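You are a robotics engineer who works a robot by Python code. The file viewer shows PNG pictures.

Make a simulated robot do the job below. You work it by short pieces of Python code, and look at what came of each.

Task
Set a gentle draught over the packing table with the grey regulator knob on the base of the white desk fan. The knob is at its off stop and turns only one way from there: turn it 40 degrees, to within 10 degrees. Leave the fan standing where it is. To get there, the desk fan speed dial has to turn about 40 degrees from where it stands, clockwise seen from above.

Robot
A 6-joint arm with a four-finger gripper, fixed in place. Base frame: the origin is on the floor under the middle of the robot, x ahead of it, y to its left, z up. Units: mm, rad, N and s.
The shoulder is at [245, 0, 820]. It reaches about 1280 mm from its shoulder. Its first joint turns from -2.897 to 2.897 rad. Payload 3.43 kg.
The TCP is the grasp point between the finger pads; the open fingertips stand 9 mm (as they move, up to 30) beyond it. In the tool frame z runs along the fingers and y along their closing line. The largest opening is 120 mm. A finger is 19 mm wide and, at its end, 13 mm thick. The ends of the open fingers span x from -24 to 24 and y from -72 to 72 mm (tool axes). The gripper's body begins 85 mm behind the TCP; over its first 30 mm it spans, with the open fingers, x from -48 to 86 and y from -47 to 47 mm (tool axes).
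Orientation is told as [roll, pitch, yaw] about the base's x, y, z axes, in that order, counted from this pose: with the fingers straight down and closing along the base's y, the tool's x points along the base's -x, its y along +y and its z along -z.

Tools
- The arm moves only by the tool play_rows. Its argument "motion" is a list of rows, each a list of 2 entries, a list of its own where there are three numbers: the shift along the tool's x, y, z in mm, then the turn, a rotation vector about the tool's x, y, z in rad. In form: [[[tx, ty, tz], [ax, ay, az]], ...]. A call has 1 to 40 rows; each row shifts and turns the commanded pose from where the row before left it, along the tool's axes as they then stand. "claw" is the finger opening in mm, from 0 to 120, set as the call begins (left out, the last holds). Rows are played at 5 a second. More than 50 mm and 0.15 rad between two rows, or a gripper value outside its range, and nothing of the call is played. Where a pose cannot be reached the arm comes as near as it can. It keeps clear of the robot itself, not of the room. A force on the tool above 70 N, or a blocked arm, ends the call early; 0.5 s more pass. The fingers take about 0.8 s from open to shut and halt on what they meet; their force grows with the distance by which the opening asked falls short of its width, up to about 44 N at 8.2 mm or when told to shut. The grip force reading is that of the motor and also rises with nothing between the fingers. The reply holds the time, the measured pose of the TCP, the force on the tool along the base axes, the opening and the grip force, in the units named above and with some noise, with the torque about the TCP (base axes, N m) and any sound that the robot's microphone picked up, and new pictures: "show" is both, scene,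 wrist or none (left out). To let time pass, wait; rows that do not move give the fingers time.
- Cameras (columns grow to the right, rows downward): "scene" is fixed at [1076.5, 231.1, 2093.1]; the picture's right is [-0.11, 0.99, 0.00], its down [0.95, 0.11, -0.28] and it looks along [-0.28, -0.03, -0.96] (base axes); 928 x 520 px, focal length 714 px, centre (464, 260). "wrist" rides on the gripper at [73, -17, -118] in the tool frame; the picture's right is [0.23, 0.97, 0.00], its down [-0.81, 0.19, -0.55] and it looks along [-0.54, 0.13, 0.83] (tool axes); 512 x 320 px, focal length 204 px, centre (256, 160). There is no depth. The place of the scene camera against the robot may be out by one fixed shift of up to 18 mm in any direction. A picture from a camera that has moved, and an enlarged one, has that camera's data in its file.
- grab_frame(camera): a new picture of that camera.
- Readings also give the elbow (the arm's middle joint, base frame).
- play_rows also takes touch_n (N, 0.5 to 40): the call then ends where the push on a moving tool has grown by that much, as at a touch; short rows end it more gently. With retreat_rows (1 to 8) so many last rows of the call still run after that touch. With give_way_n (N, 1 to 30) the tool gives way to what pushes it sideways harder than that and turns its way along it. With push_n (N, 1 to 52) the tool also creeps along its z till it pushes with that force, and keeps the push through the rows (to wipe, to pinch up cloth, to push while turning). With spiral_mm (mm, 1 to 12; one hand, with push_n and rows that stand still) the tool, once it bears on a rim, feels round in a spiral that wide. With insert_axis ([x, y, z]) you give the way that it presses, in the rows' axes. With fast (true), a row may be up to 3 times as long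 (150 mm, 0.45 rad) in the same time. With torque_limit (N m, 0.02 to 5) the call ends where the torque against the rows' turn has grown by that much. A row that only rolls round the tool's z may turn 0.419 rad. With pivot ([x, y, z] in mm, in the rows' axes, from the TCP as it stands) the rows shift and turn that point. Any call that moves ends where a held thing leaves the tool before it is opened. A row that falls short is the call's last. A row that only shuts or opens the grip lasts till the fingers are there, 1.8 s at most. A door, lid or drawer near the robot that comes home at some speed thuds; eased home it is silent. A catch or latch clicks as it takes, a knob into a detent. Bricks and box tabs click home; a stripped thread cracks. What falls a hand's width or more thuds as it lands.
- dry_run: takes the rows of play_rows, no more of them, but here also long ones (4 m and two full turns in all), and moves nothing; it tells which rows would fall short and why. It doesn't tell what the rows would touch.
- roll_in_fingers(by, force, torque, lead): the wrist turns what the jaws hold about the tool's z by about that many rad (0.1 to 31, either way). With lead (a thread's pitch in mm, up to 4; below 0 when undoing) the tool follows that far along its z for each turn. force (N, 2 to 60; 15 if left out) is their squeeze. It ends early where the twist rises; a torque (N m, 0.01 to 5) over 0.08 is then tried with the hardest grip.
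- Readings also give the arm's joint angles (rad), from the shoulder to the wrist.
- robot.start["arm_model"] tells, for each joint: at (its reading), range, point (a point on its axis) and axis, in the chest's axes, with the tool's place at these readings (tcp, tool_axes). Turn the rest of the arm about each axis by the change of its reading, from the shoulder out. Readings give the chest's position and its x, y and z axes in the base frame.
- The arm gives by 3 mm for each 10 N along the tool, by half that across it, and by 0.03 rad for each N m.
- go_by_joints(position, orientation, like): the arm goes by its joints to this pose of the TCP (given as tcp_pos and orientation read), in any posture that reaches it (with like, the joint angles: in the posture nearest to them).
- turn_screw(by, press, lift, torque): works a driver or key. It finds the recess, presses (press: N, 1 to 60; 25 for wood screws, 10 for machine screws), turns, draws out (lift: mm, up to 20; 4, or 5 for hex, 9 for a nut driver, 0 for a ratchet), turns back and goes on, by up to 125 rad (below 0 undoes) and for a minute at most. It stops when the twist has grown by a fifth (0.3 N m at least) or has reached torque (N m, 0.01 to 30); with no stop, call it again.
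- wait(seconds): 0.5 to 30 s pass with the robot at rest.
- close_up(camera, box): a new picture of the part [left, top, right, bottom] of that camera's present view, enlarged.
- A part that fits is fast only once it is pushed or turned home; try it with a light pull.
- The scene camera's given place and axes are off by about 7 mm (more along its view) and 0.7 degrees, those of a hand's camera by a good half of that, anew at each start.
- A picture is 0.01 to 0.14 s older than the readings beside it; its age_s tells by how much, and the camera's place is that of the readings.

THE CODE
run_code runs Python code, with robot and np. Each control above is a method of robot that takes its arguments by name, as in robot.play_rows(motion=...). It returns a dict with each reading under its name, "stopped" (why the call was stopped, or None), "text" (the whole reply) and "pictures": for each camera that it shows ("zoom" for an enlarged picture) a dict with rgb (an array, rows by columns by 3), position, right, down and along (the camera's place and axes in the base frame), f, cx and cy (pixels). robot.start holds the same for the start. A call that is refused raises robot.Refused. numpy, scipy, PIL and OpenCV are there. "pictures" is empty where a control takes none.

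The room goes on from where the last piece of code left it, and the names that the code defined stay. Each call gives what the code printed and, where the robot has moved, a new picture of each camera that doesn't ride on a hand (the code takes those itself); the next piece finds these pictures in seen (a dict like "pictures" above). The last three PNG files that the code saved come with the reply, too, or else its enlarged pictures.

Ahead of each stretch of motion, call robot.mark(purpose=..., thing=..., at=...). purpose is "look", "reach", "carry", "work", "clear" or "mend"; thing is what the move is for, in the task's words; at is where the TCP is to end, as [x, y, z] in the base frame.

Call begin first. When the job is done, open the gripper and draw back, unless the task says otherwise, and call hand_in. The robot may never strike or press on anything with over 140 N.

Request:
begin()

```text
The code runs in /workdir/runs/start0.
t: 0.0
tcp_pos: [413.0, 169.0, 1054.8]
orientation: [0.004, 0.001, 0.0]
contact_force: [0.6, -0.8, -0.2]
torque: [0.02, -0.04, -0.04]
width: 119.9
gripper_force: 0.0
joint angles: [-0.838, -0.663, 0.0, 1.367, -0.007, 1.559, 0.838]
elbow: [39.1, -226.0, 1210.1]
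chest position: [256.6, -0.3, 816.8]
chest axes: [[0.9999, -0.0002, -0.0132], [0.0002, 1.0, 0.0], [0.0132, 0.0, 0.9999]]
at 0 s; pictures: scene
```

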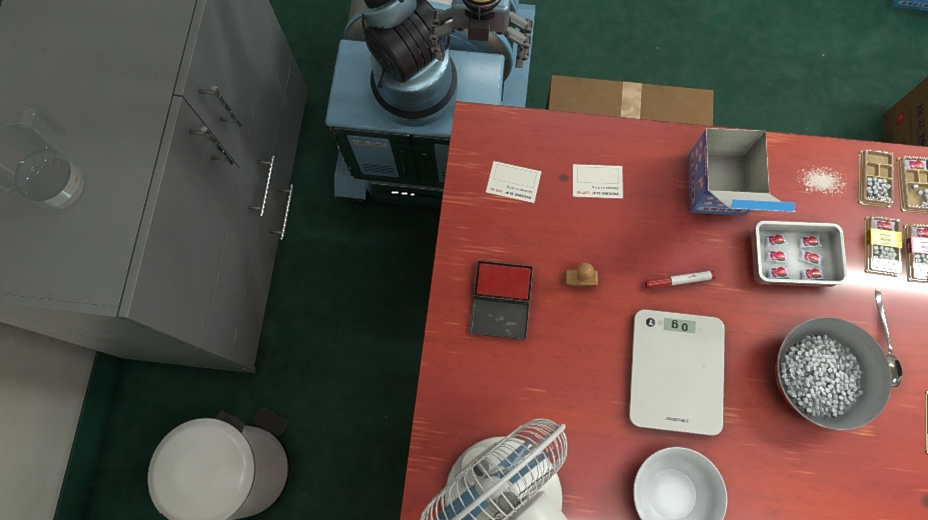

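```python
from PIL import Image
print({k:v for k,v in robot.start.items() if k not in('pictures','text')})
r=robot.close_up(camera='scene',box=[400,400,610,520])
Image.fromarray(r['pictures']['zoom']['rgb']).save('z1.png')
r=robot.grab_frame(camera='wrist')
w=r['pictures']['wrist']
print({k:v for k,v in w.items() if k!='rgb'})
Image.fromarray(w['rgb']).resize((1024,640),Image.LANCZOS).save('w.png')
s=robot.start['pictures']['scene']
print({k:v for k,v in s.items() if k!='rgb'})
```

```text
{'stopped': None, 't': 0.0, 'tcp_pos': [413.0, 169.0, 1054.8], 'orientation': [0.004, 0.001, 0.0], 'contact_force': [0.6, -0.8, -0.2], 'torque': [0.02, -0.04, -0.04], 'width': 119.9, 'gripper_force': 0.0, 'joint angles': [-0.838, -0.663, 0.0, 1.367, -0.007, 1.559, 0.838], 'elbow': [39.1, -226.0, 1210.1], 'chest position': [256.6, -0.3, 816.8], 'chest axes': [[0.9999, -0.0002, -0.0132], [0.0002, 1.0, 0.0], [0.0132, 0.0, 0.9999]], 'arm_model': {'at': [-0.83828, -0.66357, 0.0, 1.36589, -0.0075, 1.55945, 0.83811], 'range': [[-2.86234, 2.86234], [-0.90757, 1.46608], [0.0, 0.0], [0.48869, 2.9147], [-2.86234, 2.86234], [-2.00713, 2.00713], [-3.00197, 3.00197]], 'point': [[-8.7, 0.0, -156.6], [-10.8, 0.0, 3.4], [-74.0, -68.5, 120.3], [-221.2, -228.2, 393.1], [66.8, 93.4, 486.8], [133.7, 167.8, 487.7], [135.4, 168.0, 422.7]], 'axis': [[0.0132, 0.0, -0.9999], [0.0, 0.0, 0.0], [0.0, 0.0, 0.0], [0.0, 0.0, 0.0], [0.6687, 0.7435, 0.0088], [-0.7433, 0.6687, -0.0173], [0.0264, 0.0034, -0.9997]], 'slides': [False, False, False, False, False, False, False], 'tcp': [140.1, 168.6, 244.8], 'tool_axes': [[-0.9997, -0.0002, -0.0264], [-0.0003, 1.0, 0.0034], [0.0264, 0.0034, -0.9997]]}}
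{'position': array([ 340.7,  151.5, 1172.3]), 'right': array([-0.229 ,  0.9734,  0.0052]), 'down': array([0.8111, 0.1878, 0.5539]), 'along': array([ 0.5382,  0.1311, -0.8326]), 'f': 203.8, 'cx': 256.0, 'cy': 160.0, 'age_s': 0.041}
{'position': array([1076.5,  231.1, 2093.1]), 'right': array([-0.1138,  0.9935,  0.    ]), 'down': array([ 0.9544,  0.1093, -0.2777]), 'along': array([-0.2759, -0.0316, -0.9607]), 'f': 714.3, 'cx': 464.0, 'cy': 260.0, 'age_s': 0.047}
at 0 s; pictures: z1.png, w.png
```

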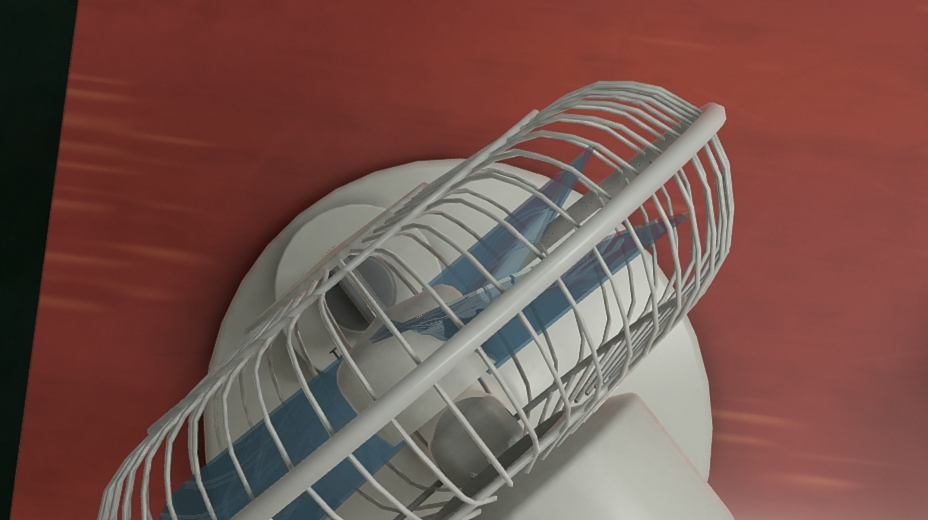

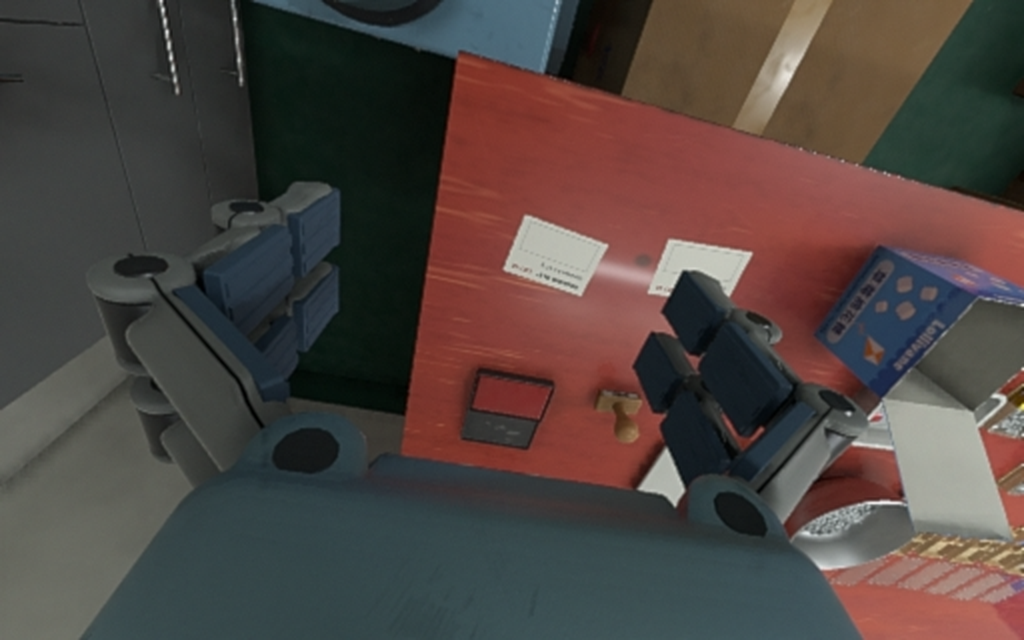

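```python
S=robot.start['pictures']['scene']; W0=w
def ray(p,u,v):
    d=np.array(p['along'])+np.array(p['right'])*(u-p['cx'])/p['f']+np.array(p['down'])*(v-p['cy'])/p['f']
    return np.array(p['position'],float),d/np.linalg.norm(d)
def tri(*rs):
    A=np.zeros((3,3));b=np.zeros(3)
    for o,d in rs:
        M=np.eye(3)-np.outer(d,d);A+=M;b+=M@o
    x=np.linalg.solve(A,b)
    return x.round(1),[round(float(np.linalg.norm(np.cross(x-o,d))),1) for o,d in rs]
def atz(p,u,v,z):
    o,d=ray(p,u,v);return (o+d*(z-o[2])/d[2]).round(1)
def proj(p,x):
    q=np.array(x,float)-np.array(p['position']);z=q@np.array(p['along'])
    return np.array([p['cx']+p['f']*(q@np.array(p['right']))/z,p['cy']+p['f']*(q@np.array(p['down']))/z])
for a,b in [((456,102),(459,53)),((493,161),(527,215)),((541,171),(608,245)),((535,203),(582,296)),((486,193),(503,270)),((573,165),(668,239)),((622,166),(752,252)),((471,335),(461,439)),((526,340),(529,449))]:
    print(tri(ray(S,*a),ray(W0,b[0]/2,b[1]/2)))
r=robot.close_up(camera='scene',box=[440,430,540,520]);Z=r['pictures']['zoom']
print({k:v for k,v in Z.items() if k!='rgb'},Z['rgb'].shape)
Image.fromarray(Z['rgb']).save('z1.png')
r=robot.close_up(camera='scene',box=[300,0,600,170]);Z2=r['pictures']['zoom']
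Image.fromarray(Z2['rgb']).save('z2.png')
```

```text
(array([353.9, 121. , 757.1]), [10.6, 10.6])
(array([477.8, 212.3, 751.4]), [9.7, 9.7])
(array([490.1, 310.5, 748.4]), [11.1, 11.1])
(array([559.8, 303.9, 748.3]), [11.5, 11.5])
(array([547.8, 203.5, 749.6]), [11.5, 11.5])
(array([468.8, 375.3, 743.5]), [11.2, 11.2])
(array([460.9, 476.1, 742.9]), [10.8, 10.8])
(array([838.6, 204.2, 755.5]), [12.9, 12.9])
(array([837.8, 309.9, 755.6]), [11.7, 11.7])
{'position': array([1076.5,  231.1, 2093.1]), 'right': array([-0.1138,  0.9935,  0.    ]), 'down': array([ 0.9544,  0.1093, -0.2777]), 'along': array([-0.2759, -0.0316, -0.9607]), 'f': 4127.3, 'cx': 313.8, 'cy': -982.2, 'age_s': 0.047} (520, 928, 3)
at 0 s; pictures: z1.png, z2.png
```

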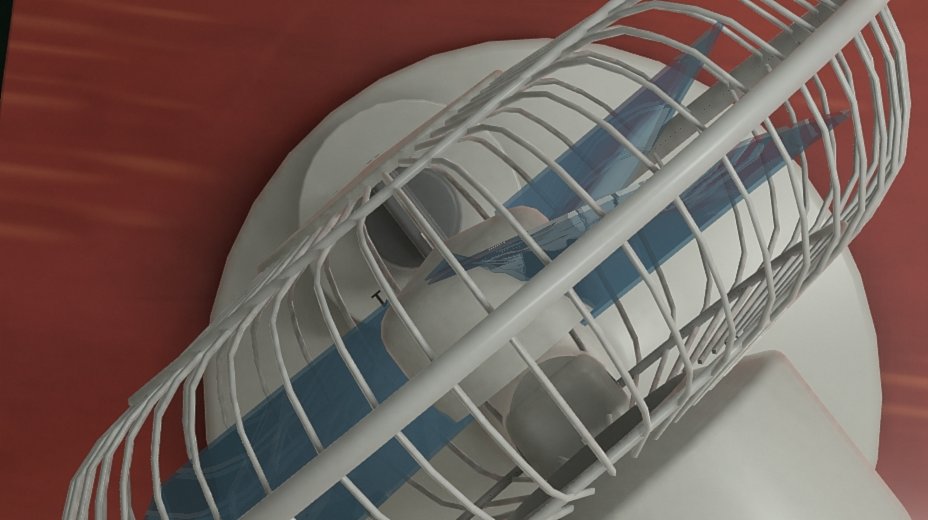

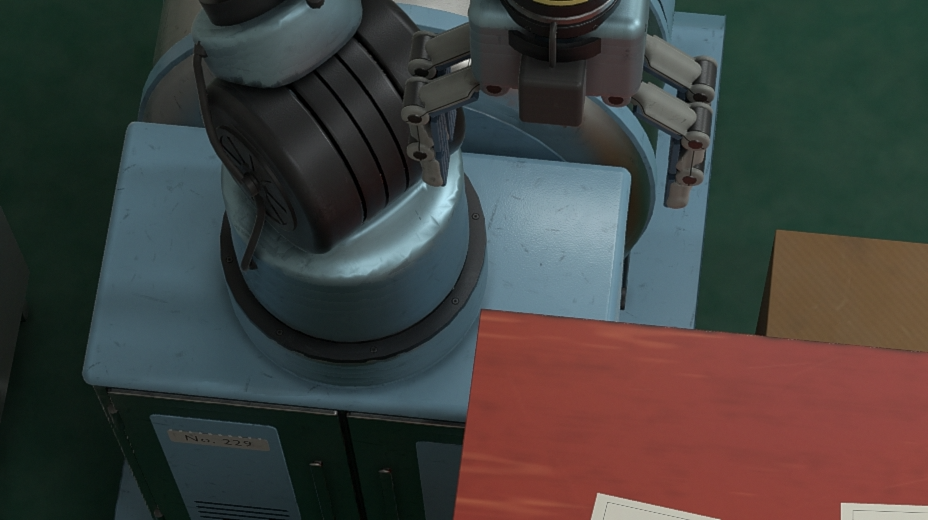

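```python
for z in (750,780,800,820): print(z,'knob',atz(Z,410,215,z),'neck',atz(Z,565,415,z))
print('base',[atz(Z,*p,765) for p in[(205,400),(260,195),(380,72),(530,38),(880,400),(860,265)]])
for z in (900,950,1000,1050,1100): print(z,'cage end',atz(S,563,427,z),'cage top',atz(S,494,490,z),'front',atz(S,486,450,z))
print(proj(S,[413+14,169-66,1046]),proj(S,[413+14,169+66,1046]))
print(proj(Z2,[413+24,169-66,1046]),proj(Z2,[413+24,169+66,1046]))
for a,b in [((456,102),(459,53)),((493,161),(527,215)),((622,166),(752,252)),((471,335),(461,439)),((526,340),(529,449))]:
    print(atz(S,*a,750),atz(W0,b[0]/2,b[1]/2,750))
print('stamp',atz(S,585,270,810),'scale',atz(S,630,420,770),'bowl',atz(S,634,492,810))
```

```text
750 knob [1074.3  261.1  750. ] neck [1127.8  315.   750. ]
780 knob [1074.3  260.4  780. ] neck [1126.6  313.1  780. ]
800 knob [1074.4  260.   800. ] neck [1125.9  311.9  800. ]
820 knob [1074.4  259.5  820. ] neck [1125.1  310.6  820. ]
base [array([1135.4,  204.4,  765. ]), array([1073.7,  214. ,  765. ]), array([1032.8,  246.9,  765. ]), array([1017.2,  292.3,  765. ]), array([1111.9,  409.2,  765. ]), array([1073.2,  400.1,  765. ])]
900 cage end [996.8 384.2 900. ] cage top [1106.8  282.6  900. ] front [1047.   263.5  900. ]
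950 cage end [1000.1  377.8  950. ] cage top [1105.5  280.4  950. ] front [1048.3  262.1  950. ]
1000 cage end [1003.5  371.4 1000. ] cage top [1104.2  278.3 1000. ] front [1049.5  260.8 1000. ]
1050 cage end [1006.8  365.  1050. ] cage top [1103.   276.1 1050. ] front [1050.7  259.4 1050. ]
1100 cage end [1010.1  358.6 1100. ] cage top [1101.7  274.  1100. ] front [1052.  258. 1100.]
[431.95229255  53.91123744] [510.88837275  61.88238989]
[406.43966211 180.96969667] [648.46666658 205.46782872]
[351.  131.2 750. ] [353.6 109.7 750. ]
[475.3 221.8 750. ] [479.6 202.8 750. ]
[456.4 483.7 750. ] [463.5 459.7 750. ]
[836.6 217.  750. ] [846.1 191.8 750. ]
[834.3 321.7 750. ] [845.4 300.  750. ]
stamp [701.6 415.  810. ] scale [961.9 520.5 770. ] bowl [1085.   524.6  810. ]
at 0 s; pictures: none, as the robot has not moved
```

```python
from scipy.spatial.transform import Rotation as Ro
R0=np.diag([-1.,1,-1])
def Rof(o): return Ro.from_euler('xyz',o).as_matrix()@R0
def ori(R): return Ro.from_matrix(R@R0.T).as_euler('xyz')
def Rah(a,h): return Rof([0,-np.radians(a),np.radians(h)])
def row(p0,Ra,p1,Rb): return [list(map(float,Ra.T@(np.array(p1)-np.array(p0)))),list(map(float,Ro.from_matrix(Ra.T@Rb).as_rotvec()))]
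st=robot.start
p0=np.array(st['tcp_pos']);Ra=Rof(st['orientation'])
print(Rah(60,45).round(2))
d=robot.dry_run(motion=[row(p0,Ra,[955,119,913],Rah(60,45))])
print(d)
r=robot.close_up(camera='scene',box=[466,452,496,482]);Z3=r['pictures']['zoom']
Image.fromarray(Z3['rgb']).save('z1.png')
print({k:v for k,v in Z3.items() if k!='rgb'})
```

```text
[[-0.35 -0.71  0.61]
 [-0.35  0.71  0.61]
 [-0.87  0.   -0.5 ]]
{'stopped': None, 'text': 'every row is in reach', 'every row is in reach': '', 'pictures': {}}
{'position': array([1076.5,  231.1, 2093.1]), 'right': array([-0.1138,  0.9935,  0.    ]), 'down': array([ 0.9544,  0.1093, -0.2777]), 'along': array([-0.2759, -0.0316, -0.9607]), 'f': 11429.5, 'cx': 192.0, 'cy': -3052.0, 'age_s': 0.047}
at 0 s; pictures: scene, z1.png
```

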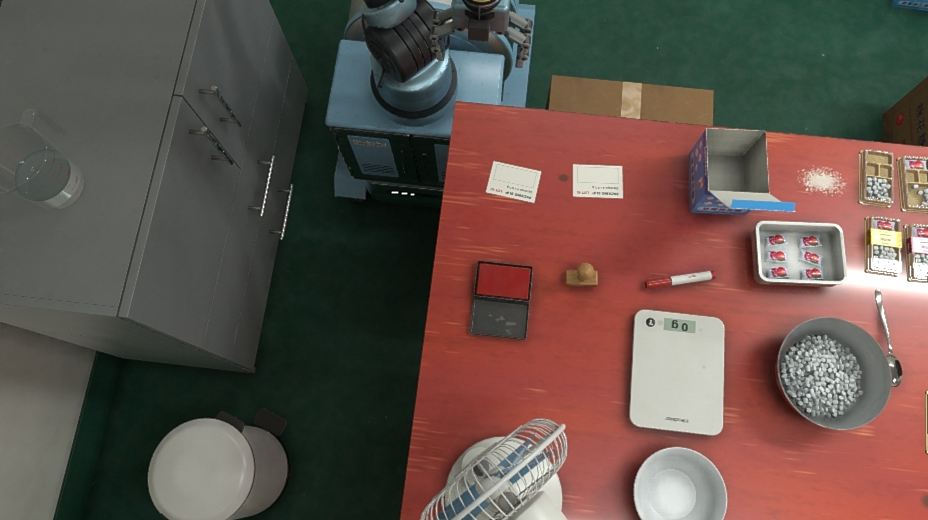

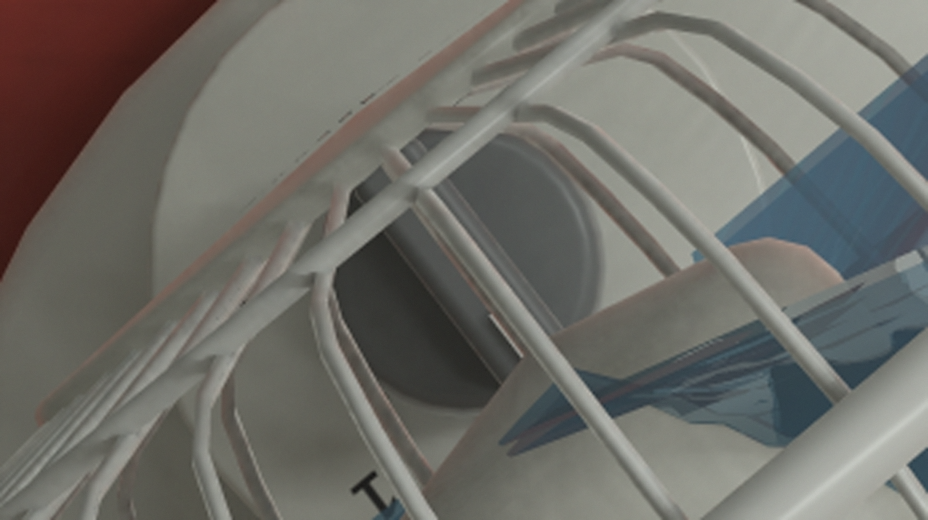

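```python
a=atz(Z3,385,232,795);b=atz(Z3,495,375,795);print(np.degrees(np.arctan2(*(b-a)[[1,0]])))
a=atz(Z3,448,178,795);b=atz(Z3,562,326,795);print(np.degrees(np.arctan2(*(b-a)[[1,0]])))
print(atz(Z3,466,268,795))
am=st['arm_model'];C=np.array(st['chest axes']).T;cp=np.array(st['chest position'])
P=[cp+C@np.array(p) for p in am['point']];print(np.round(P),cp+C@np.array(am['tcp']))
C2=C.T;P2=[cp+C2@np.array(p) for p in am['point']];print(np.round(P2),cp+C2@np.array(am['tcp']))
sh=np.array([245.8,0,820.3]);el=P[3];wr=P[5]
L1=np.linalg.norm(el-sh);L2=np.linalg.norm(wr-el);Lt=np.linalg.norm(np.array(am['tcp'])-np.array(am['point'][5]))
off=np.arcsin((wr-el)[2]/L2);print(L1,L2,Lt,off)
def ik(p,R,sg):
    w_=np.array(p)-Lt*R[:,2]-sh;h=np.arctan2(w_[1],w_[0]);r_=np.hypot(*w_[:2]);D=np.linalg.norm(w_);e=np.arctan2(w_[2],r_)
    up=e+np.arccos((L1**2+D*D-L2**2)/(2*L1*D));fo=e-np.arccos((L2**2+D*D-L1**2)/(2*L2*D))-off
    F=Ro.from_euler('ZY',[h,-fo]).as_matrix()
    M=F.T@R@np.linalg.inv(Ro.from_euler('y',-np.pi/2).as_matrix()@R0)
    q=Ro.from_matrix(M).as_euler('XYX')
    if sg<0:q=np.array([q[0]+np.pi,-q[1],q[2]+np.pi]);q=(q+np.pi)%(2*np.pi)-np.pi
    return np.array([-h,np.pi/2-up,0,1.366+(fo-up)-(0-(np.pi/2+.6636)),*q])
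print(ik(p0,Ra,1).round(2))
for a in (35,45,55,60,65,70):
    print(a)
    for h in (45,35,25,15,5): print('  ',h,ik([1072,237,813],Rah(a,h),1).round(2),ik([1072,237,813],Rah(a,h),-1).round(2)[4:])
print(ik([955,119,913],Rah(60,45),1).round(2),ik([955,119,913],Rah(60,45),-1).round(2))
```

```text
45.0
45.0
[1074.8  261.   795. ]
[[ 246.   -0.  660.]
 [ 246.   -0.  820.]
 [ 184.  -69.  938.]
 [  41. -228. 1213.]
 [ 330.   93. 1303.]
 [ 397.  167. 1303.]
 [ 398.  168. 1238.]] [ 399.95107  168.27198 1059.7262 ]
[[ 250.   -0.  660.]
 [ 246.   -0.  820.]
 [ 181.  -69.  936.]
 [  30. -229. 1207.]
 [ 317.   93. 1304.]
 [ 384.  168. 1306.]
 [ 386.  168. 1241.]] [ 393.42091  168.32802 1063.42484]
498.35152427119004 540.1073039034048 242.98561685828236 0.16723773020900135
[-0.79 -0.64  0.    1.37  0.    1.55  0.79]
35
   45 [-0.19  0.54  0.    1.95  0.69  0.53 -1.13] [-2.45 -0.53  2.01]
   35 [-0.22  0.52  0.    1.92  0.56  0.43 -0.85] [-2.58 -0.43  2.29]
   25 [-0.25  0.5   0.    1.9   0.32  0.35 -0.46] [-2.82 -0.35  2.69]
   15 [-0.28  0.5   0.    1.89 -0.04  0.32  0.05] [ 3.1  -0.32 -3.09]
   5 [-0.32  0.51  0.    1.9  -0.38  0.36  0.55] [ 2.76 -0.36 -2.6 ]
45
   45 [-0.16  0.52  0.    1.86  1.16  0.47 -1.58] [-1.98 -0.47  1.56]
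   35 [-0.2   0.49  0.    1.82  1.16  0.31 -1.45] [-1.98 -0.31  1.7 ]
   25 [-0.24  0.47  0.    1.79  1.02  0.16 -1.15] [-2.12 -0.16  1.99]
   15 [-0.28  0.47  0.    1.79 -0.21  0.08  0.22] [ 2.93 -0.08 -2.92]
   5 [-0.33  0.48  0.    1.8  -1.08  0.19  1.24] [ 2.06 -0.19 -1.9 ]
55
   45 [-0.14  0.51  0.    1.78  1.64  0.52 -2.06] [-1.5  -0.52  1.08]
   35 [-0.18  0.48  0.    1.74  1.89  0.37 -2.17] [-1.25 -0.37  0.97]
   25 [-0.23  0.47  0.    1.71  2.35  0.23 -2.48] [-0.8  -0.23  0.66]
   15 [-0.28  0.46  0.    1.7  -3.04  0.18  3.05] [ 0.11 -0.18 -0.09]
   5 [-0.34  0.47  0.    1.71 -2.23  0.26  2.39] [ 0.92 -0.26 -0.76]
60
   45 [-0.13  0.52  0.    1.75  1.83  0.58 -2.25] [-1.31 -0.58  0.89]
   35 [-0.18  0.49  0.    1.7   2.13  0.45 -2.41] [-1.01 -0.45  0.73]
   25 [-0.23  0.47  0.    1.67  2.58  0.34 -2.71] [-0.56 -0.34  0.43]
   15 [-0.29  0.46  0.    1.66 -3.07  0.31  3.09] [ 0.07 -0.31 -0.05]
   5 [-0.34  0.47  0.    1.68 -2.47  0.36  2.63] [ 0.67 -0.36 -0.51]
65
   45 [-0.12  0.53  0.    1.72  1.99  0.66 -2.4 ] [-1.16 -0.66  0.74]
   35 [-0.17  0.5   0.    1.67  2.29  0.54 -2.57] [-0.85 -0.54  0.58]
   25 [-0.23  0.48  0.    1.64  2.7   0.46 -2.83] [-0.44 -0.46  0.31]
   15 [-0.29  0.47  0.    1.63 -3.09  0.43  3.11] [ 0.05 -0.43 -0.04]
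   5 [-0.34  0.48  0.    1.65 -2.61  0.47  2.77] [ 0.53 -0.47 -0.37]
70
   45 [-0.11  0.54  0.    1.7   2.1   0.75 -2.51] [-1.04 -0.75  0.63]
   35 [-0.16  0.51  0.    1.65  2.4   0.65 -2.68] [-0.74 -0.65  0.47]
   25 [-0.22  0.49  0.    1.62  2.77  0.58 -2.9 ] [-0.37 -0.58  0.24]
   15 [-0.29  0.49  0.    1.61 -3.1   0.56  3.11] [ 0.04 -0.56 -0.03]
   5 [-0.35  0.49  0.    1.62 -2.69  0.59  2.85] [ 0.45 -0.59 -0.29]
[ 0.05  0.19  0.    1.52  1.56  0.7  -2.06] [ 0.05  0.19  0.    1.52 -1.58 -0.7   1.08]
at 0 s; pictures: none, as the robot has not moved
```

```python
def fk(q):
    h=-q[0];up=np.pi/2-q[1];fo=q[3]-1.366+up-(np.pi/2+.6636)
    e=np.array([np.cos(h),np.sin(h),0]);z=np.array([0,0,1.])
    el=sh+L1*(e*np.cos(up)+z*np.sin(up));w_=el+L2*(e*np.cos(fo+off)+z*np.sin(fo+off))
    R=Ro.from_euler('ZY',[h,-fo]).as_matrix()@Ro.from_euler('XYX',q[4:]).as_matrix()@Ro.from_euler('y',-np.pi/2).as_matrix()@R0
    return w_+Lt*R[:,2],R,w_
Rp=Rah(62,45);pp=np.array([1072,237,818.])-170*Rp[:,2];print(pp)
q0=np.array(st['joint angles']);q1=ik(pp,Rp,-1);print(q1.round(2))
for t in np.linspace(0,1,11):
    p,R,w_=fk(q0+(q1-q0)*t);print(p.round(),w_.round(),R[:,2].round(2), round((np.array([1077,241])-p[:2])@[.707,.707]))
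```

```text
[965.86250084 130.86250084 897.81016567]
[ 0.04  0.23  0.    1.52 -1.48 -0.71  0.98]
[ 400.  169. 1060.] [ 397.  168. 1303.] [ 0.01  0.   -1.  ] 530
[ 495.  183. 1052.] [ 441.  182. 1289.] [ 0.22  0.   -0.97] 452
[ 589.  186. 1051.] [ 489.  190. 1272.] [ 0.41 -0.01 -0.91] 383
[ 677.  183. 1052.] [ 538.  189. 1251.] [ 0.58 -0.02 -0.82] 323
[ 757.  178. 1053.] [ 587.  181. 1226.] [ 0.7  -0.01 -0.71] 271
[ 827.  172. 1049.] [ 635.  165. 1198.] [ 0.79  0.03 -0.61] 225
[ 884.  168. 1037.] [ 681.  141. 1167.] [ 0.84  0.11 -0.53] 188
[ 929.  163. 1015.] [ 723.  110. 1132.] [ 0.85  0.22 -0.48] 160
[958. 156. 983.] [ 760.   72. 1095.] [ 0.82  0.35 -0.46] 144
[970. 146. 942.] [ 790.   28. 1055.] [ 0.74  0.49 -0.46] 142
[966. 131. 898.] [ 814.  -21. 1012.] [ 0.62  0.62 -0.47] 156
at 0 s; pictures: none, as the robot has not moved
```

```python
pp=np.array([1072,237,818.])-180*Rp[:,2];q1=ik(pp,Rp,-1)
robot.mark(purpose='reach',thing='grey regulator knob of the desk fan',at=pp.round().tolist())
r=robot.go_by_joints(position=pp.tolist(),orientation=ori(Rp).tolist(),like=q1.tolist())
print(r['text'])
r=robot.grab_frame(camera='wrist');W1=r['pictures']['wrist']
Image.fromarray(W1['rgb']).resize((1024,640),Image.LANCZOS).save('w.png')
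print({k:v for k,v in W1.items() if k!='rgb'},proj(W1,[1077,241,795]))
```

```text
t: 5.4
tcp_pos: [959.7, 125.1, 902.1]
orientation: [0.008, -1.083, 0.78]
contact_force: [0.3, -0.5, 0.4]
torque: [0.01, -0.03, 0.0]
width: 119.9
gripper_force: 0.2
joint angles: [0.051, 0.218, 0.0, 2.255, -2.182, -0.932, 1.96]
elbow: [354.5, -7.1, 1305.9]
chest position: [256.7, -0.3, 816.8]
chest axes: [[0.9999, -0.0002, -0.0133], [0.0002, 1.0, 0.0], [0.0133, 0.0, 0.9999]]
{'position': array([874.7,  15.9, 893.1]), 'right': array([-0.7656,  0.6114, -0.2001]), 'down': array([-0.2102,  0.0563,  0.9761]), 'along': array([0.608 , 0.7893, 0.0854]), 'f': 203.8, 'cx': 256.0, 'cy': 160.0, 'age_s': 0.043} [257.6560122  72.4216813]
at 5 s; pictures: scene, w.png
```

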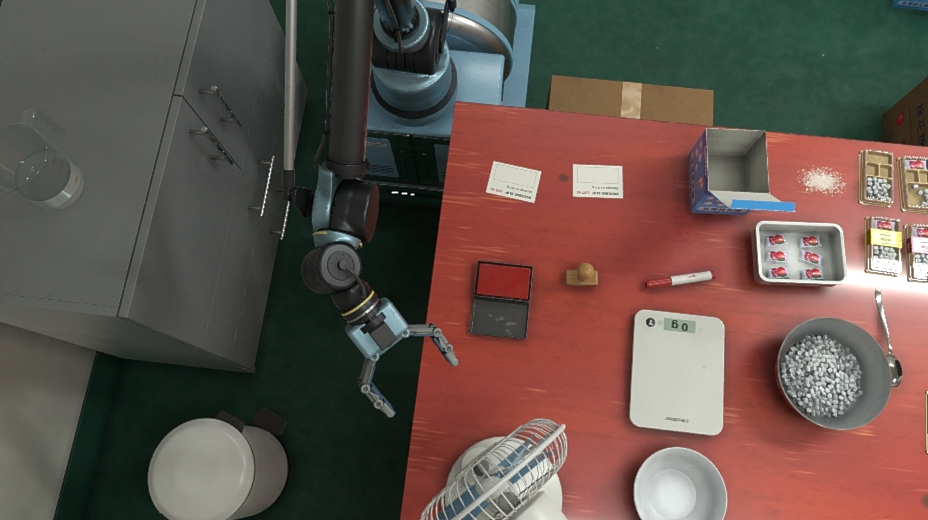

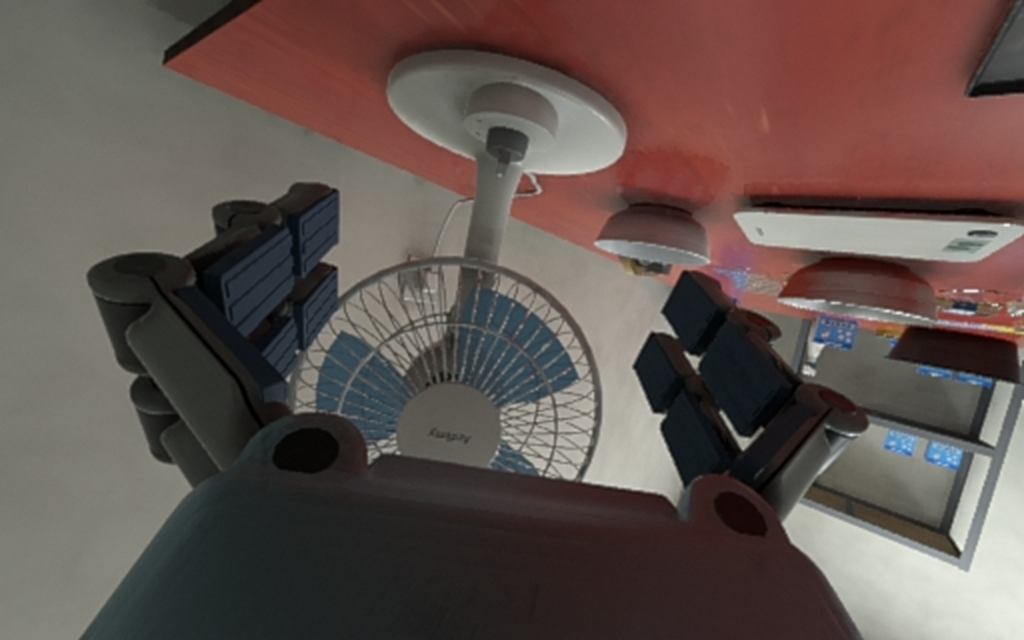

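```python
r=robot.close_up(camera='wrist',box=[214,42,294,92]);ZW=r['pictures']['zoom']
print({k:v for k,v in ZW.items() if k!='rgb'},ZW['rgb'].shape)
Image.fromarray(ZW['rgb']).resize((1024,640),Image.LANCZOS).save('w.png')
r=robot.close_up(camera='scene',box=[300,270,520,430]);Z4=r['pictures']['zoom']
Image.fromarray(Z4['rgb']).save('z2.png')
r=robot.close_up(camera='wrist',box=[100,20,400,250]);ZW2=r['pictures']['zoom']
Image.fromarray(ZW2['rgb']).resize((1024,640),Image.LANCZOS).save('w2.png')
```

```text
{'position': array([874.7,  15.9, 893.1]), 'right': array([-0.7656,  0.6114, -0.2001]), 'down': array([-0.2102,  0.0563,  0.9761]), 'along': array([0.608 , 0.7893, 0.0854]), 'f': 1304.4, 'cx': 268.8, 'cy': 755.2, 'age_s': 0.043} (320, 512, 3)
at 5 s; pictures: w.png, z2.png, w2.png
```

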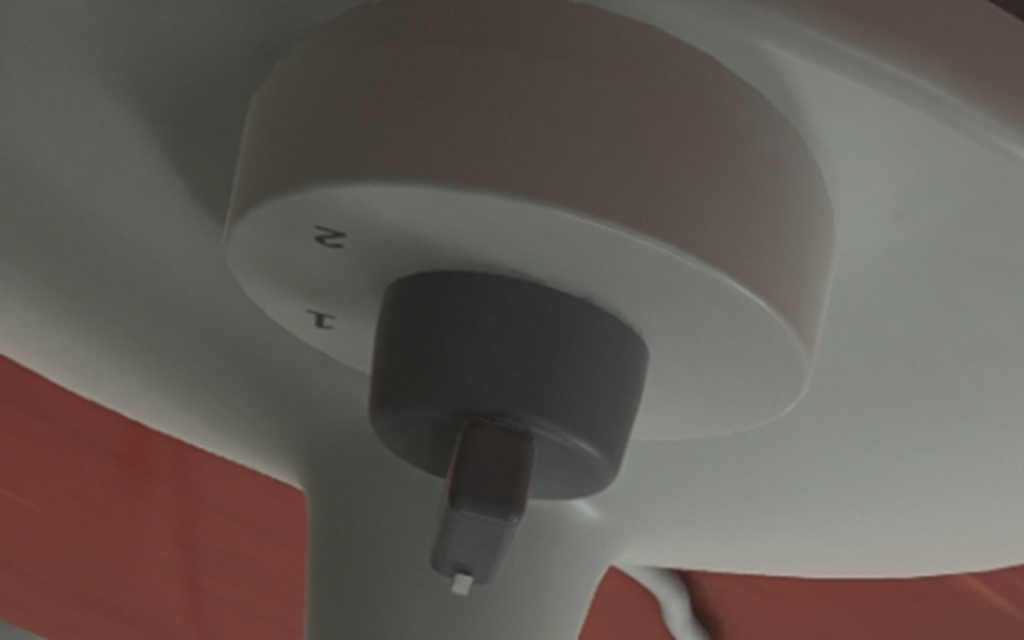

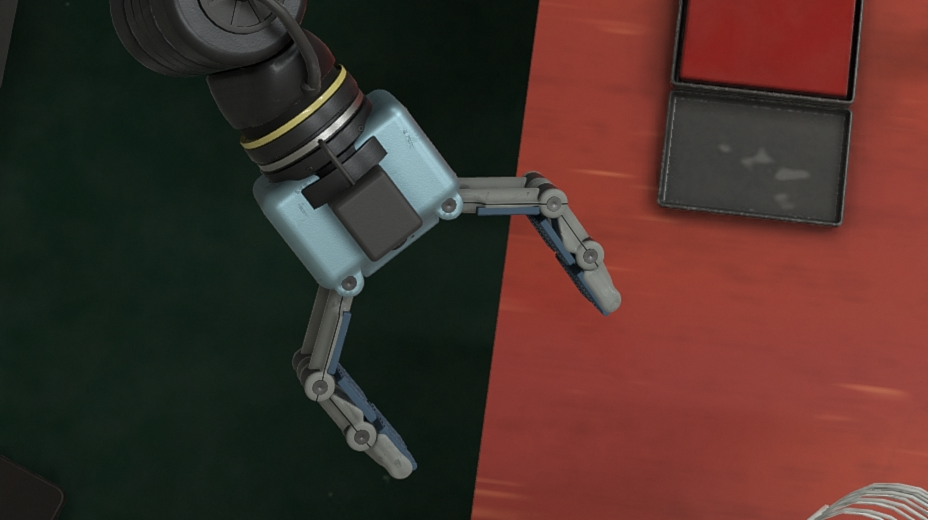

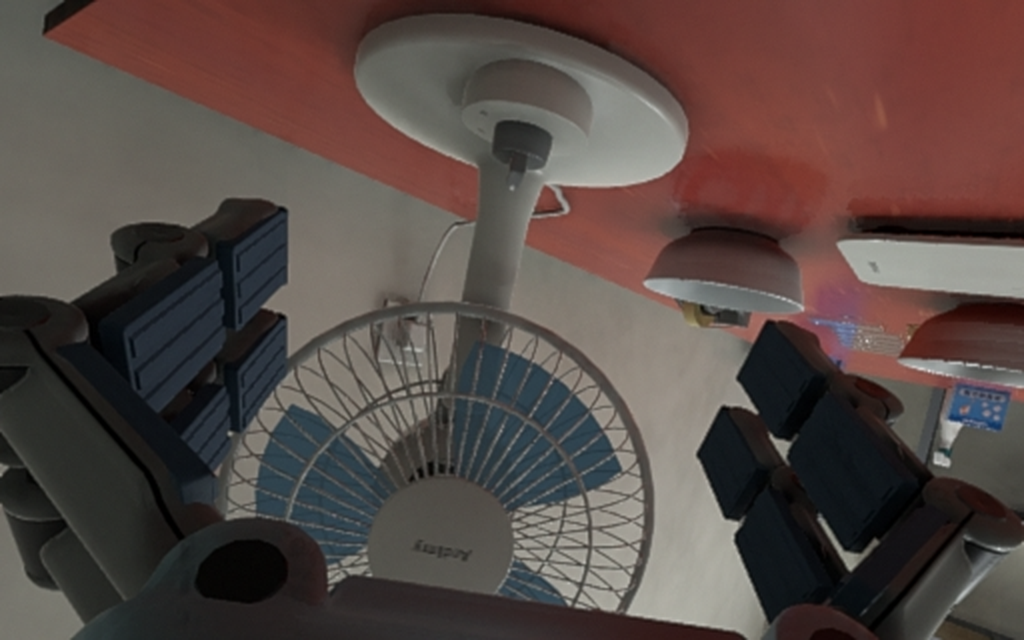

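```python
p1=np.array([959.7,125.1,902.1]);R1=Rof([0.008,-1.083,0.78])
for y,uv in((-60,(413,468)),(60,(607,314))):
    X=p1+R1@[-22,y,9];print(X.round(1),atz(Z4,*uv,X[2]))
def shifted(p,d): q=dict(p);q['position']=np.array(p['position'])+d;return q
for dd in ([3,-20,0],[6,-20,0],[0,-18,0]):
    dd=np.array(dd);Z3s=shifted(Z3,dd)
    print('top of cyl',tri(ray(Z3s,466,268),ray(ZW,495/2,442/2)))
# circle fits in the wrist zoom
from scipy.optimize import least_squares
pod=[(225,248),(250,208),(320,186),(400,183),(500,196),(600,223),(700,266),(780,322),(810,375),(790,410),(730,433),(660,440),(340,360),(270,315)]
def fit(p,pts,z,s=2):
    Q=np.array([atz(p,u/s,v/s,z)[:2] for u,v in pts]);f=lambda x:np.linalg.norm(Q-x[:2],axis=1)-x[2]
    o=least_squares(f,[*Q.mean(0),20]);return o.x.round(1),np.abs(o.fun).max().round(1)
for z in (780,785,790,795): print(z,fit(ZW,pod,z))
print('scene pod',fit(Z3,[(153,270),(160,190),(190,100),(240,35),(270,8),(690,55),(735,125),(760,185)],785,1))
print('scene knob',fit(Z3,[(605,260),(590,195),(545,150),(490,130),(598,305),(465,410),(400,395),(345,330)],803,1))
for a,b in (((370,405),(622,470)),((385,290),(649,352)),((225,248),(810,380))):
    da=ray(ZW,a[0]/2,a[1]/2)[1];db=ray(ZW,b[0]/2,b[1]/2)[1]
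    ha,hb=np.arctan2(da[1],da[0]),np.arctan2(db[1],db[0]);print('az',np.degrees((ha+hb)/2),'r/D',np.sin((hb-ha)/2))
```

```text
[1015.1   95.6  917.1] [1008.5  110.1  917.1]
[930.1 180.3 917.5] [921.8 196.9 917.5]
top of cyl (array([1079.6,  239. ,  802.1]), [2.6, 2.6])
top of cyl (array([1081.9,  239.8,  801.4]), [1.5, 1.5])
top of cyl (array([1077.9,  239.8,  802.3]), [4.4, 4.4])
780 (array([1099.3,  256.3,   36.2]), np.float64(0.8))
785 (array([1089.4,  245.7,   34.6]), np.float64(0.8))
790 (array([1079.5,  235.1,   33. ]), np.float64(0.8))
795 (array([1069.5,  224.4,   31.4]), np.float64(0.7))
scene pod (array([1073.9,  260.3,   33.8]), np.float64(0.3))
scene knob (array([1074.7,  261. ,   14.9]), np.float64(0.4))
az 46.96026496663156 r/D 0.04783509754139152
az 46.92185459636622 r/D 0.049698500410881634
az 46.95705556706184 r/D 0.10939149066772205
at 5 s; pictures: none, as the robot has not moved
```

```python
K=np.array([1084.5,241.5])
def onplane(p,u,v,s):
    o,d=ray(p,u,v);n=np.array([.7071,.7071,0]);t=(np.r_[K,0]@n+s-o@n)/(d@n);return (o+t*d).round(1)
print('ring bottom',onplane(W1,235,129,34),'hub',onplane(W1,224.5,216,-17))
def grasp(a,h,zc=789.5,s=4,tip=29):
    R=Rah(a,h);e=np.array([np.cos(np.radians(h)),np.sin(np.radians(h)),0])
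    return np.r_[K,zc]+s*e-R@[24,0,tip],R
def rows_through(p,R,poses):
    out=[]
    for q,Q in poses: out.append(row(p,R,q,Q));p,R=q,Q
    return out
for h0 in (45,65,68):
    poses=[grasp(65,h) for h in np.arange(h0,h0-50,-4)]
    print(h0,poses[0][0].round(1),robot.dry_run(motion=rows_through(p1,R1,poses))['text'])
```

```text
ring bottom [1116.6  257.5  878.8] hub [1074.2  227.8 1007.8]
45 [1075.9  232.9  823.5] would fall short: row 8, 9, 10, 11, 12, 13 (row 8: joint 4 at its end (1 is at the shoulder); short by 2.0 mm and 0.087 rad; another posture of the arm reaches the last pose)
65 [1079.4  230.5  823.5] would fall short: row 13 (row 13: joint 4 at its end (1 is at the shoulder); short by 2.0 mm and 0.087 rad; another posture of the arm reaches the last pose)
68 [1080.   230.2  823.5] every row is in reach
at 5 s; pictures: scene
```

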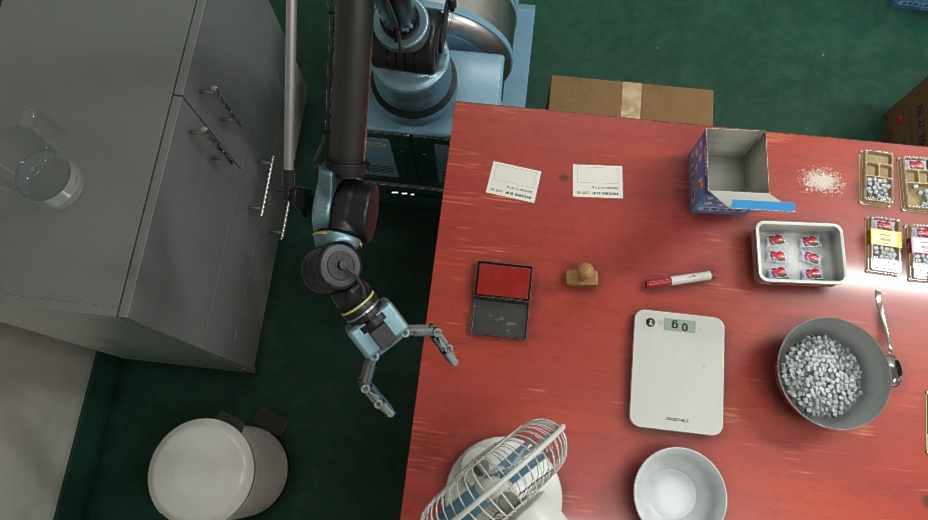

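```python
from scipy.spatial.transform import Slerp
def lin(p,R,q,Q,n):
    sl=Slerp([0,1],Ro.from_matrix([R,Q]));ts=np.arange(1,n+1)/n;ts=0.5*ts+0.5*(3*ts**2-2*ts**3)
    return [(p+(q-p)*t,sl(min(t,1)).as_matrix()) for t in ts]
g,Rg=grasp(65,68);pre=g-45*Rg[:,2]
robot.mark(purpose='reach',thing='grey regulator knob of the desk fan',at=pre.round().tolist())
r=robot.play_rows(motion=rows_through(pp,Rp,lin(pp,Rp,pre,Rg,9)),claw=50,show='wrist');r2=r
print(r['text']);print(pre,ori(Rg))
W2=r['pictures']['wrist'];Image.fromarray(W2['rgb']).resize((1024,640),Image.LANCZOS).save('w.png')
c=proj(W2,[*K,795]);print(c)
ZW3=robot.close_up(camera='wrist',box=[int(c[0]-56),int(c[1]-35),int(c[0]+56),int(c[1]+35)])['pictures']['zoom']
Image.fromarray(ZW3['rgb']).resize((1024,640),Image.LANCZOS).save('w2.png')
```

```text
t: 7.7
tcp_pos: [1062.7, 191.2, 845.7]
orientation: [0.006, -1.134, 1.177]
contact_force: [0.2, 0.1, -1.4]
torque: [-0.03, 0.01, -0.01]
width: 50.0
gripper_force: 0.0
joint angles: [0.016, 0.59, 0.0, 2.241, -2.033, -1.23, 1.724]
elbow: [521.2, -6.0, 1235.0]
joints allow a turn about the tool's z of: [1.222, -4.712]
chest position: [256.8, -0.3, 816.7]
chest axes: [[0.9999, -0.0001, -0.0134], [0.0001, 1.0, 0.0], [0.0134, 0.0, 0.9999]]
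[1064.67434389  192.4297792   842.52513826] [ 0.         -1.13446401  1.18682389]
[261.36405176  95.96378505]
at 8 s; pictures: scene, w.png, w2.png
```

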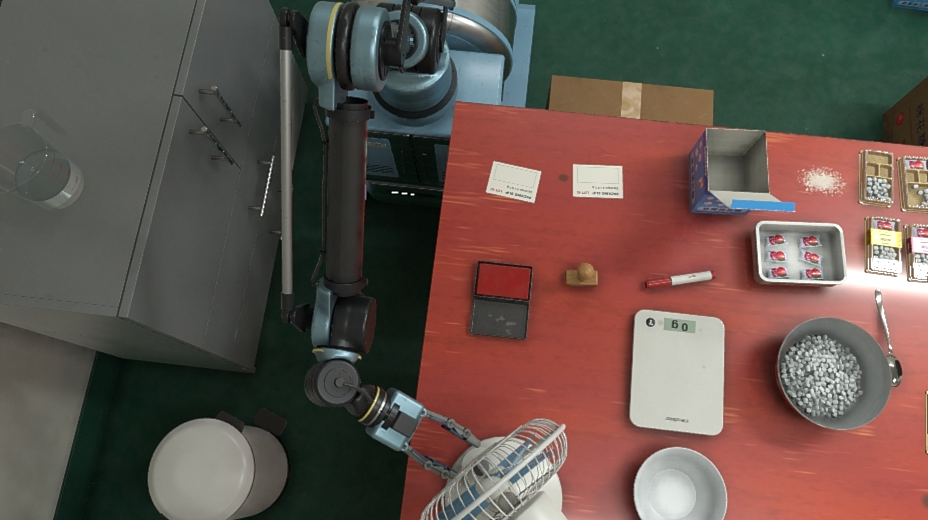

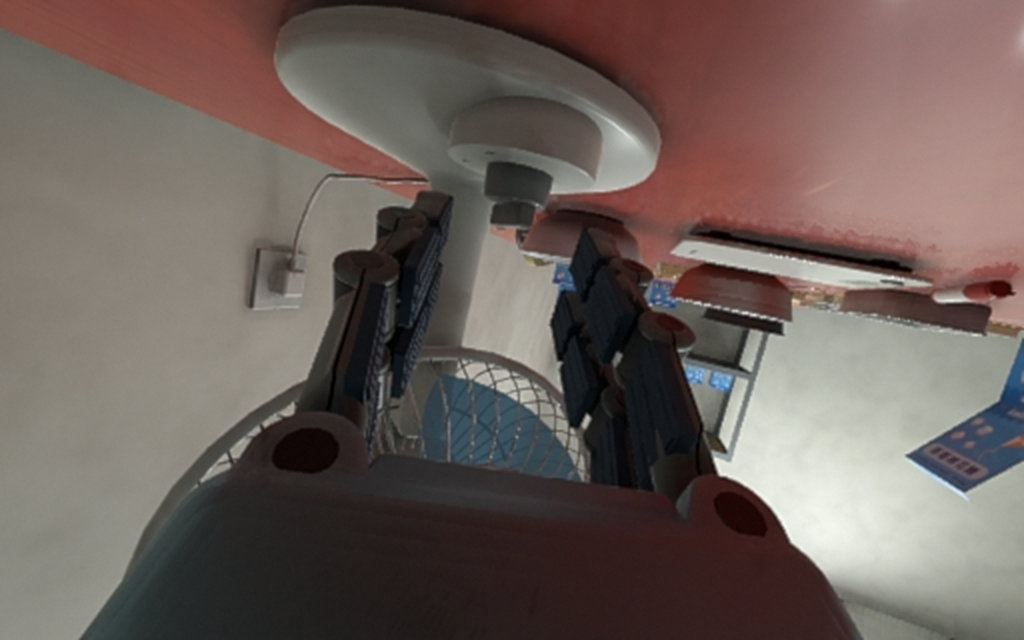

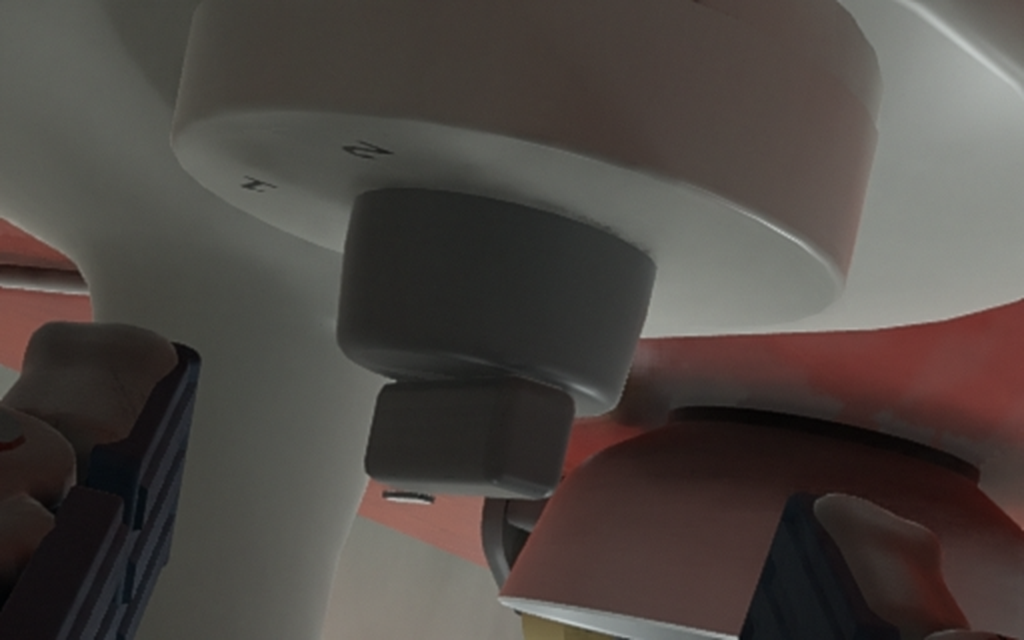

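```python
p2=np.array(r2['tcp_pos']);R2=Rof(r2['orientation'])
print(ZW3['position'],R2.T@(ZW3['position']-p2))
print('cyl top',tri(ray(ZW,495/2,442/2),ray(ZW3,478/2,372/2)))
print('cyl bottom',tri(ray(ZW,517/2,321/2),ray(ZW3,505/2,232/2)))
print('pod top',tri(ray(ZW,517.5/2,314/2),ray(ZW3,509/2,212/2)))
print('pointer',tri(ray(ZW,462/2,587/2),ray(ZW3,408/2,500/2)))
for a,b in (((337,335),(622,397)),((353,202),(657,263)),((172,140),(846,285))):
    da=ray(ZW3,a[0]/2,a[1]/2)[1];db=ray(ZW3,b[0]/2,b[1]/2)[1]
    ha,hb=np.arctan2(da[1],da[0]),np.arctan2(db[1],db[0]);print('az',np.degrees((ha+hb)/2),'r/D',np.sin((hb-ha)/2))
pod3=[(172,140),(200,119),(300,110),(400,117),(500,132),(600,156),(700,188),(800,234),(846,285),(800,317),(700,334),(330,248),(230,205),(185,168)]
for z in (783,785,787,789,791): print(z,fit(ZW3,pod3,z),fit(ZW,pod,z))
# fingertip corners: 50 mm apart along tool y
o,da=ray(ZW3,200/2,347/2);o,db=ray(ZW3,792/2,493/2)
o=R2.T@(o-p2);da=R2.T@da;db=R2.T@db
t=np.linalg.lstsq(np.c_[-da,db],[0,50,0],rcond=None)[0];print(o+t[0]*da,o+t[1]*db)
o,da=ray(W1,341/2,188/2);o,db=ray(W1,684/2,270/2)
o=R1.T@(o-p1);da=R1.T@da;db=R1.T@db
t=np.linalg.lstsq(np.c_[-da,db],[0,120,0],rcond=None)[0];print(o+t[0]*da,o+t[1]*db)
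```

```text
[1028.9   58.9  827.6] [  73.57117377  -18.86105481 -114.9125015 ]
cyl top (array([1088.3,  244.5,  799.2]), [0.1, 0.1])
cyl bottom (array([1088.5,  244.4,  785.3]), [0.0, 0.0])
pod top (array([1088.8,  244.7,  783.8]), [0.5, 0.5])
pointer (array([1095.7,  251.9,  812.9]), [0.4, 0.4])
az 72.26357999875464 r/D 0.07557316314211368
az 72.21183787533793 r/D 0.07955943190403116
az 72.2842921298931 r/D 0.17449968295867277
783 (array([1090.9,  255.2,   36.6]), np.float64(3.2)) (array([1093.4,  249.9,   35.2]), np.float64(0.8))
785 (array([1088.1,  246.4,   35. ]), np.float64(3.0)) (array([1089.4,  245.7,   34.6]), np.float64(0.8))
787 (array([1085.3,  237.6,   33.3]), np.float64(2.9)) (array([1085.4,  241.4,   33.9]), np.float64(0.7))
789 (array([1082.5,  228.8,   31.7]), np.float64(2.7)) (array([1081.4,  237.2,   33.3]), np.float64(0.7))
791 (array([1079.8,  220. ,   30.1]), np.float64(2.6)) (array([1077.5,  232.9,   32.6]), np.float64(0.7))
[ 25.55780982 -28.90515985  34.43323752] [24.93540569 21.08628556 34.23256464]
[ 23.644881   -61.80182874  15.04261949] [22.35706951 58.18243647 14.56358989]
at 8 s; pictures: none, as the robot has not moved
```

```python
K=np.array([1085.3,242.2]);g=np.array([1080.7,230.8,824.3])
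robot.mark(purpose='reach',thing='grey regulator knob of the desk fan',at=g.round().tolist())
r=robot.play_rows(motion=rows_through(pre,Rg,lin(pre,Rg,g,Rg,6)),touch_n=5,show='wrist');r3=r
print(r['text'])
r=robot.grab_frame(camera='wrist');print(r['text'])
W3=r['pictures']['wrist'];Image.fromarray(W3['rgb']).resize((1024,640),Image.LANCZOS).save('w.png')
c=proj(W3,[*K,795]);print(c,W3['position'],Rg.T@(W3['position']-g))
BX=[int(c[0]-64),int(c[1]-40),int(c[0]+64),int(c[1]+40)]
ZW4=robot.close_up(camera='wrist',box=BX)['pictures']['zoom']
Image.fromarray(ZW4['rgb']).resize((1024,640),Image.LANCZOS).save('w2.png')
```

```text
t: 10.0
tcp_pos: [1081.3, 230.1, 825.1]
orientation: [0.006, -1.134, 1.177]
contact_force: [0.5, -0.8, -0.5]
torque: [0.01, -0.01, 0.03]
width: 50.0
gripper_force: 0.0
joint angles: [-0.037, 0.641, 0.0, 2.253, -2.042, -1.183, 1.751]
elbow: [542.2, 11.6, 1222.9]
joints allow a turn about the tool's z of: [1.222, -4.712]
chest position: [256.8, -0.3, 816.7]
chest axes: [[0.9999, -0.0001, -0.0135], [0.0001, 1.0, 0.0], [0.0135, 0.0, 0.9999]]
taken
[264.12769871 114.66334068] [1045.3   96.2  808.7] [  72.48508724  -17.59973902 -118.53202653]
at 10 s; pictures: scene, w.png, w2.png
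```

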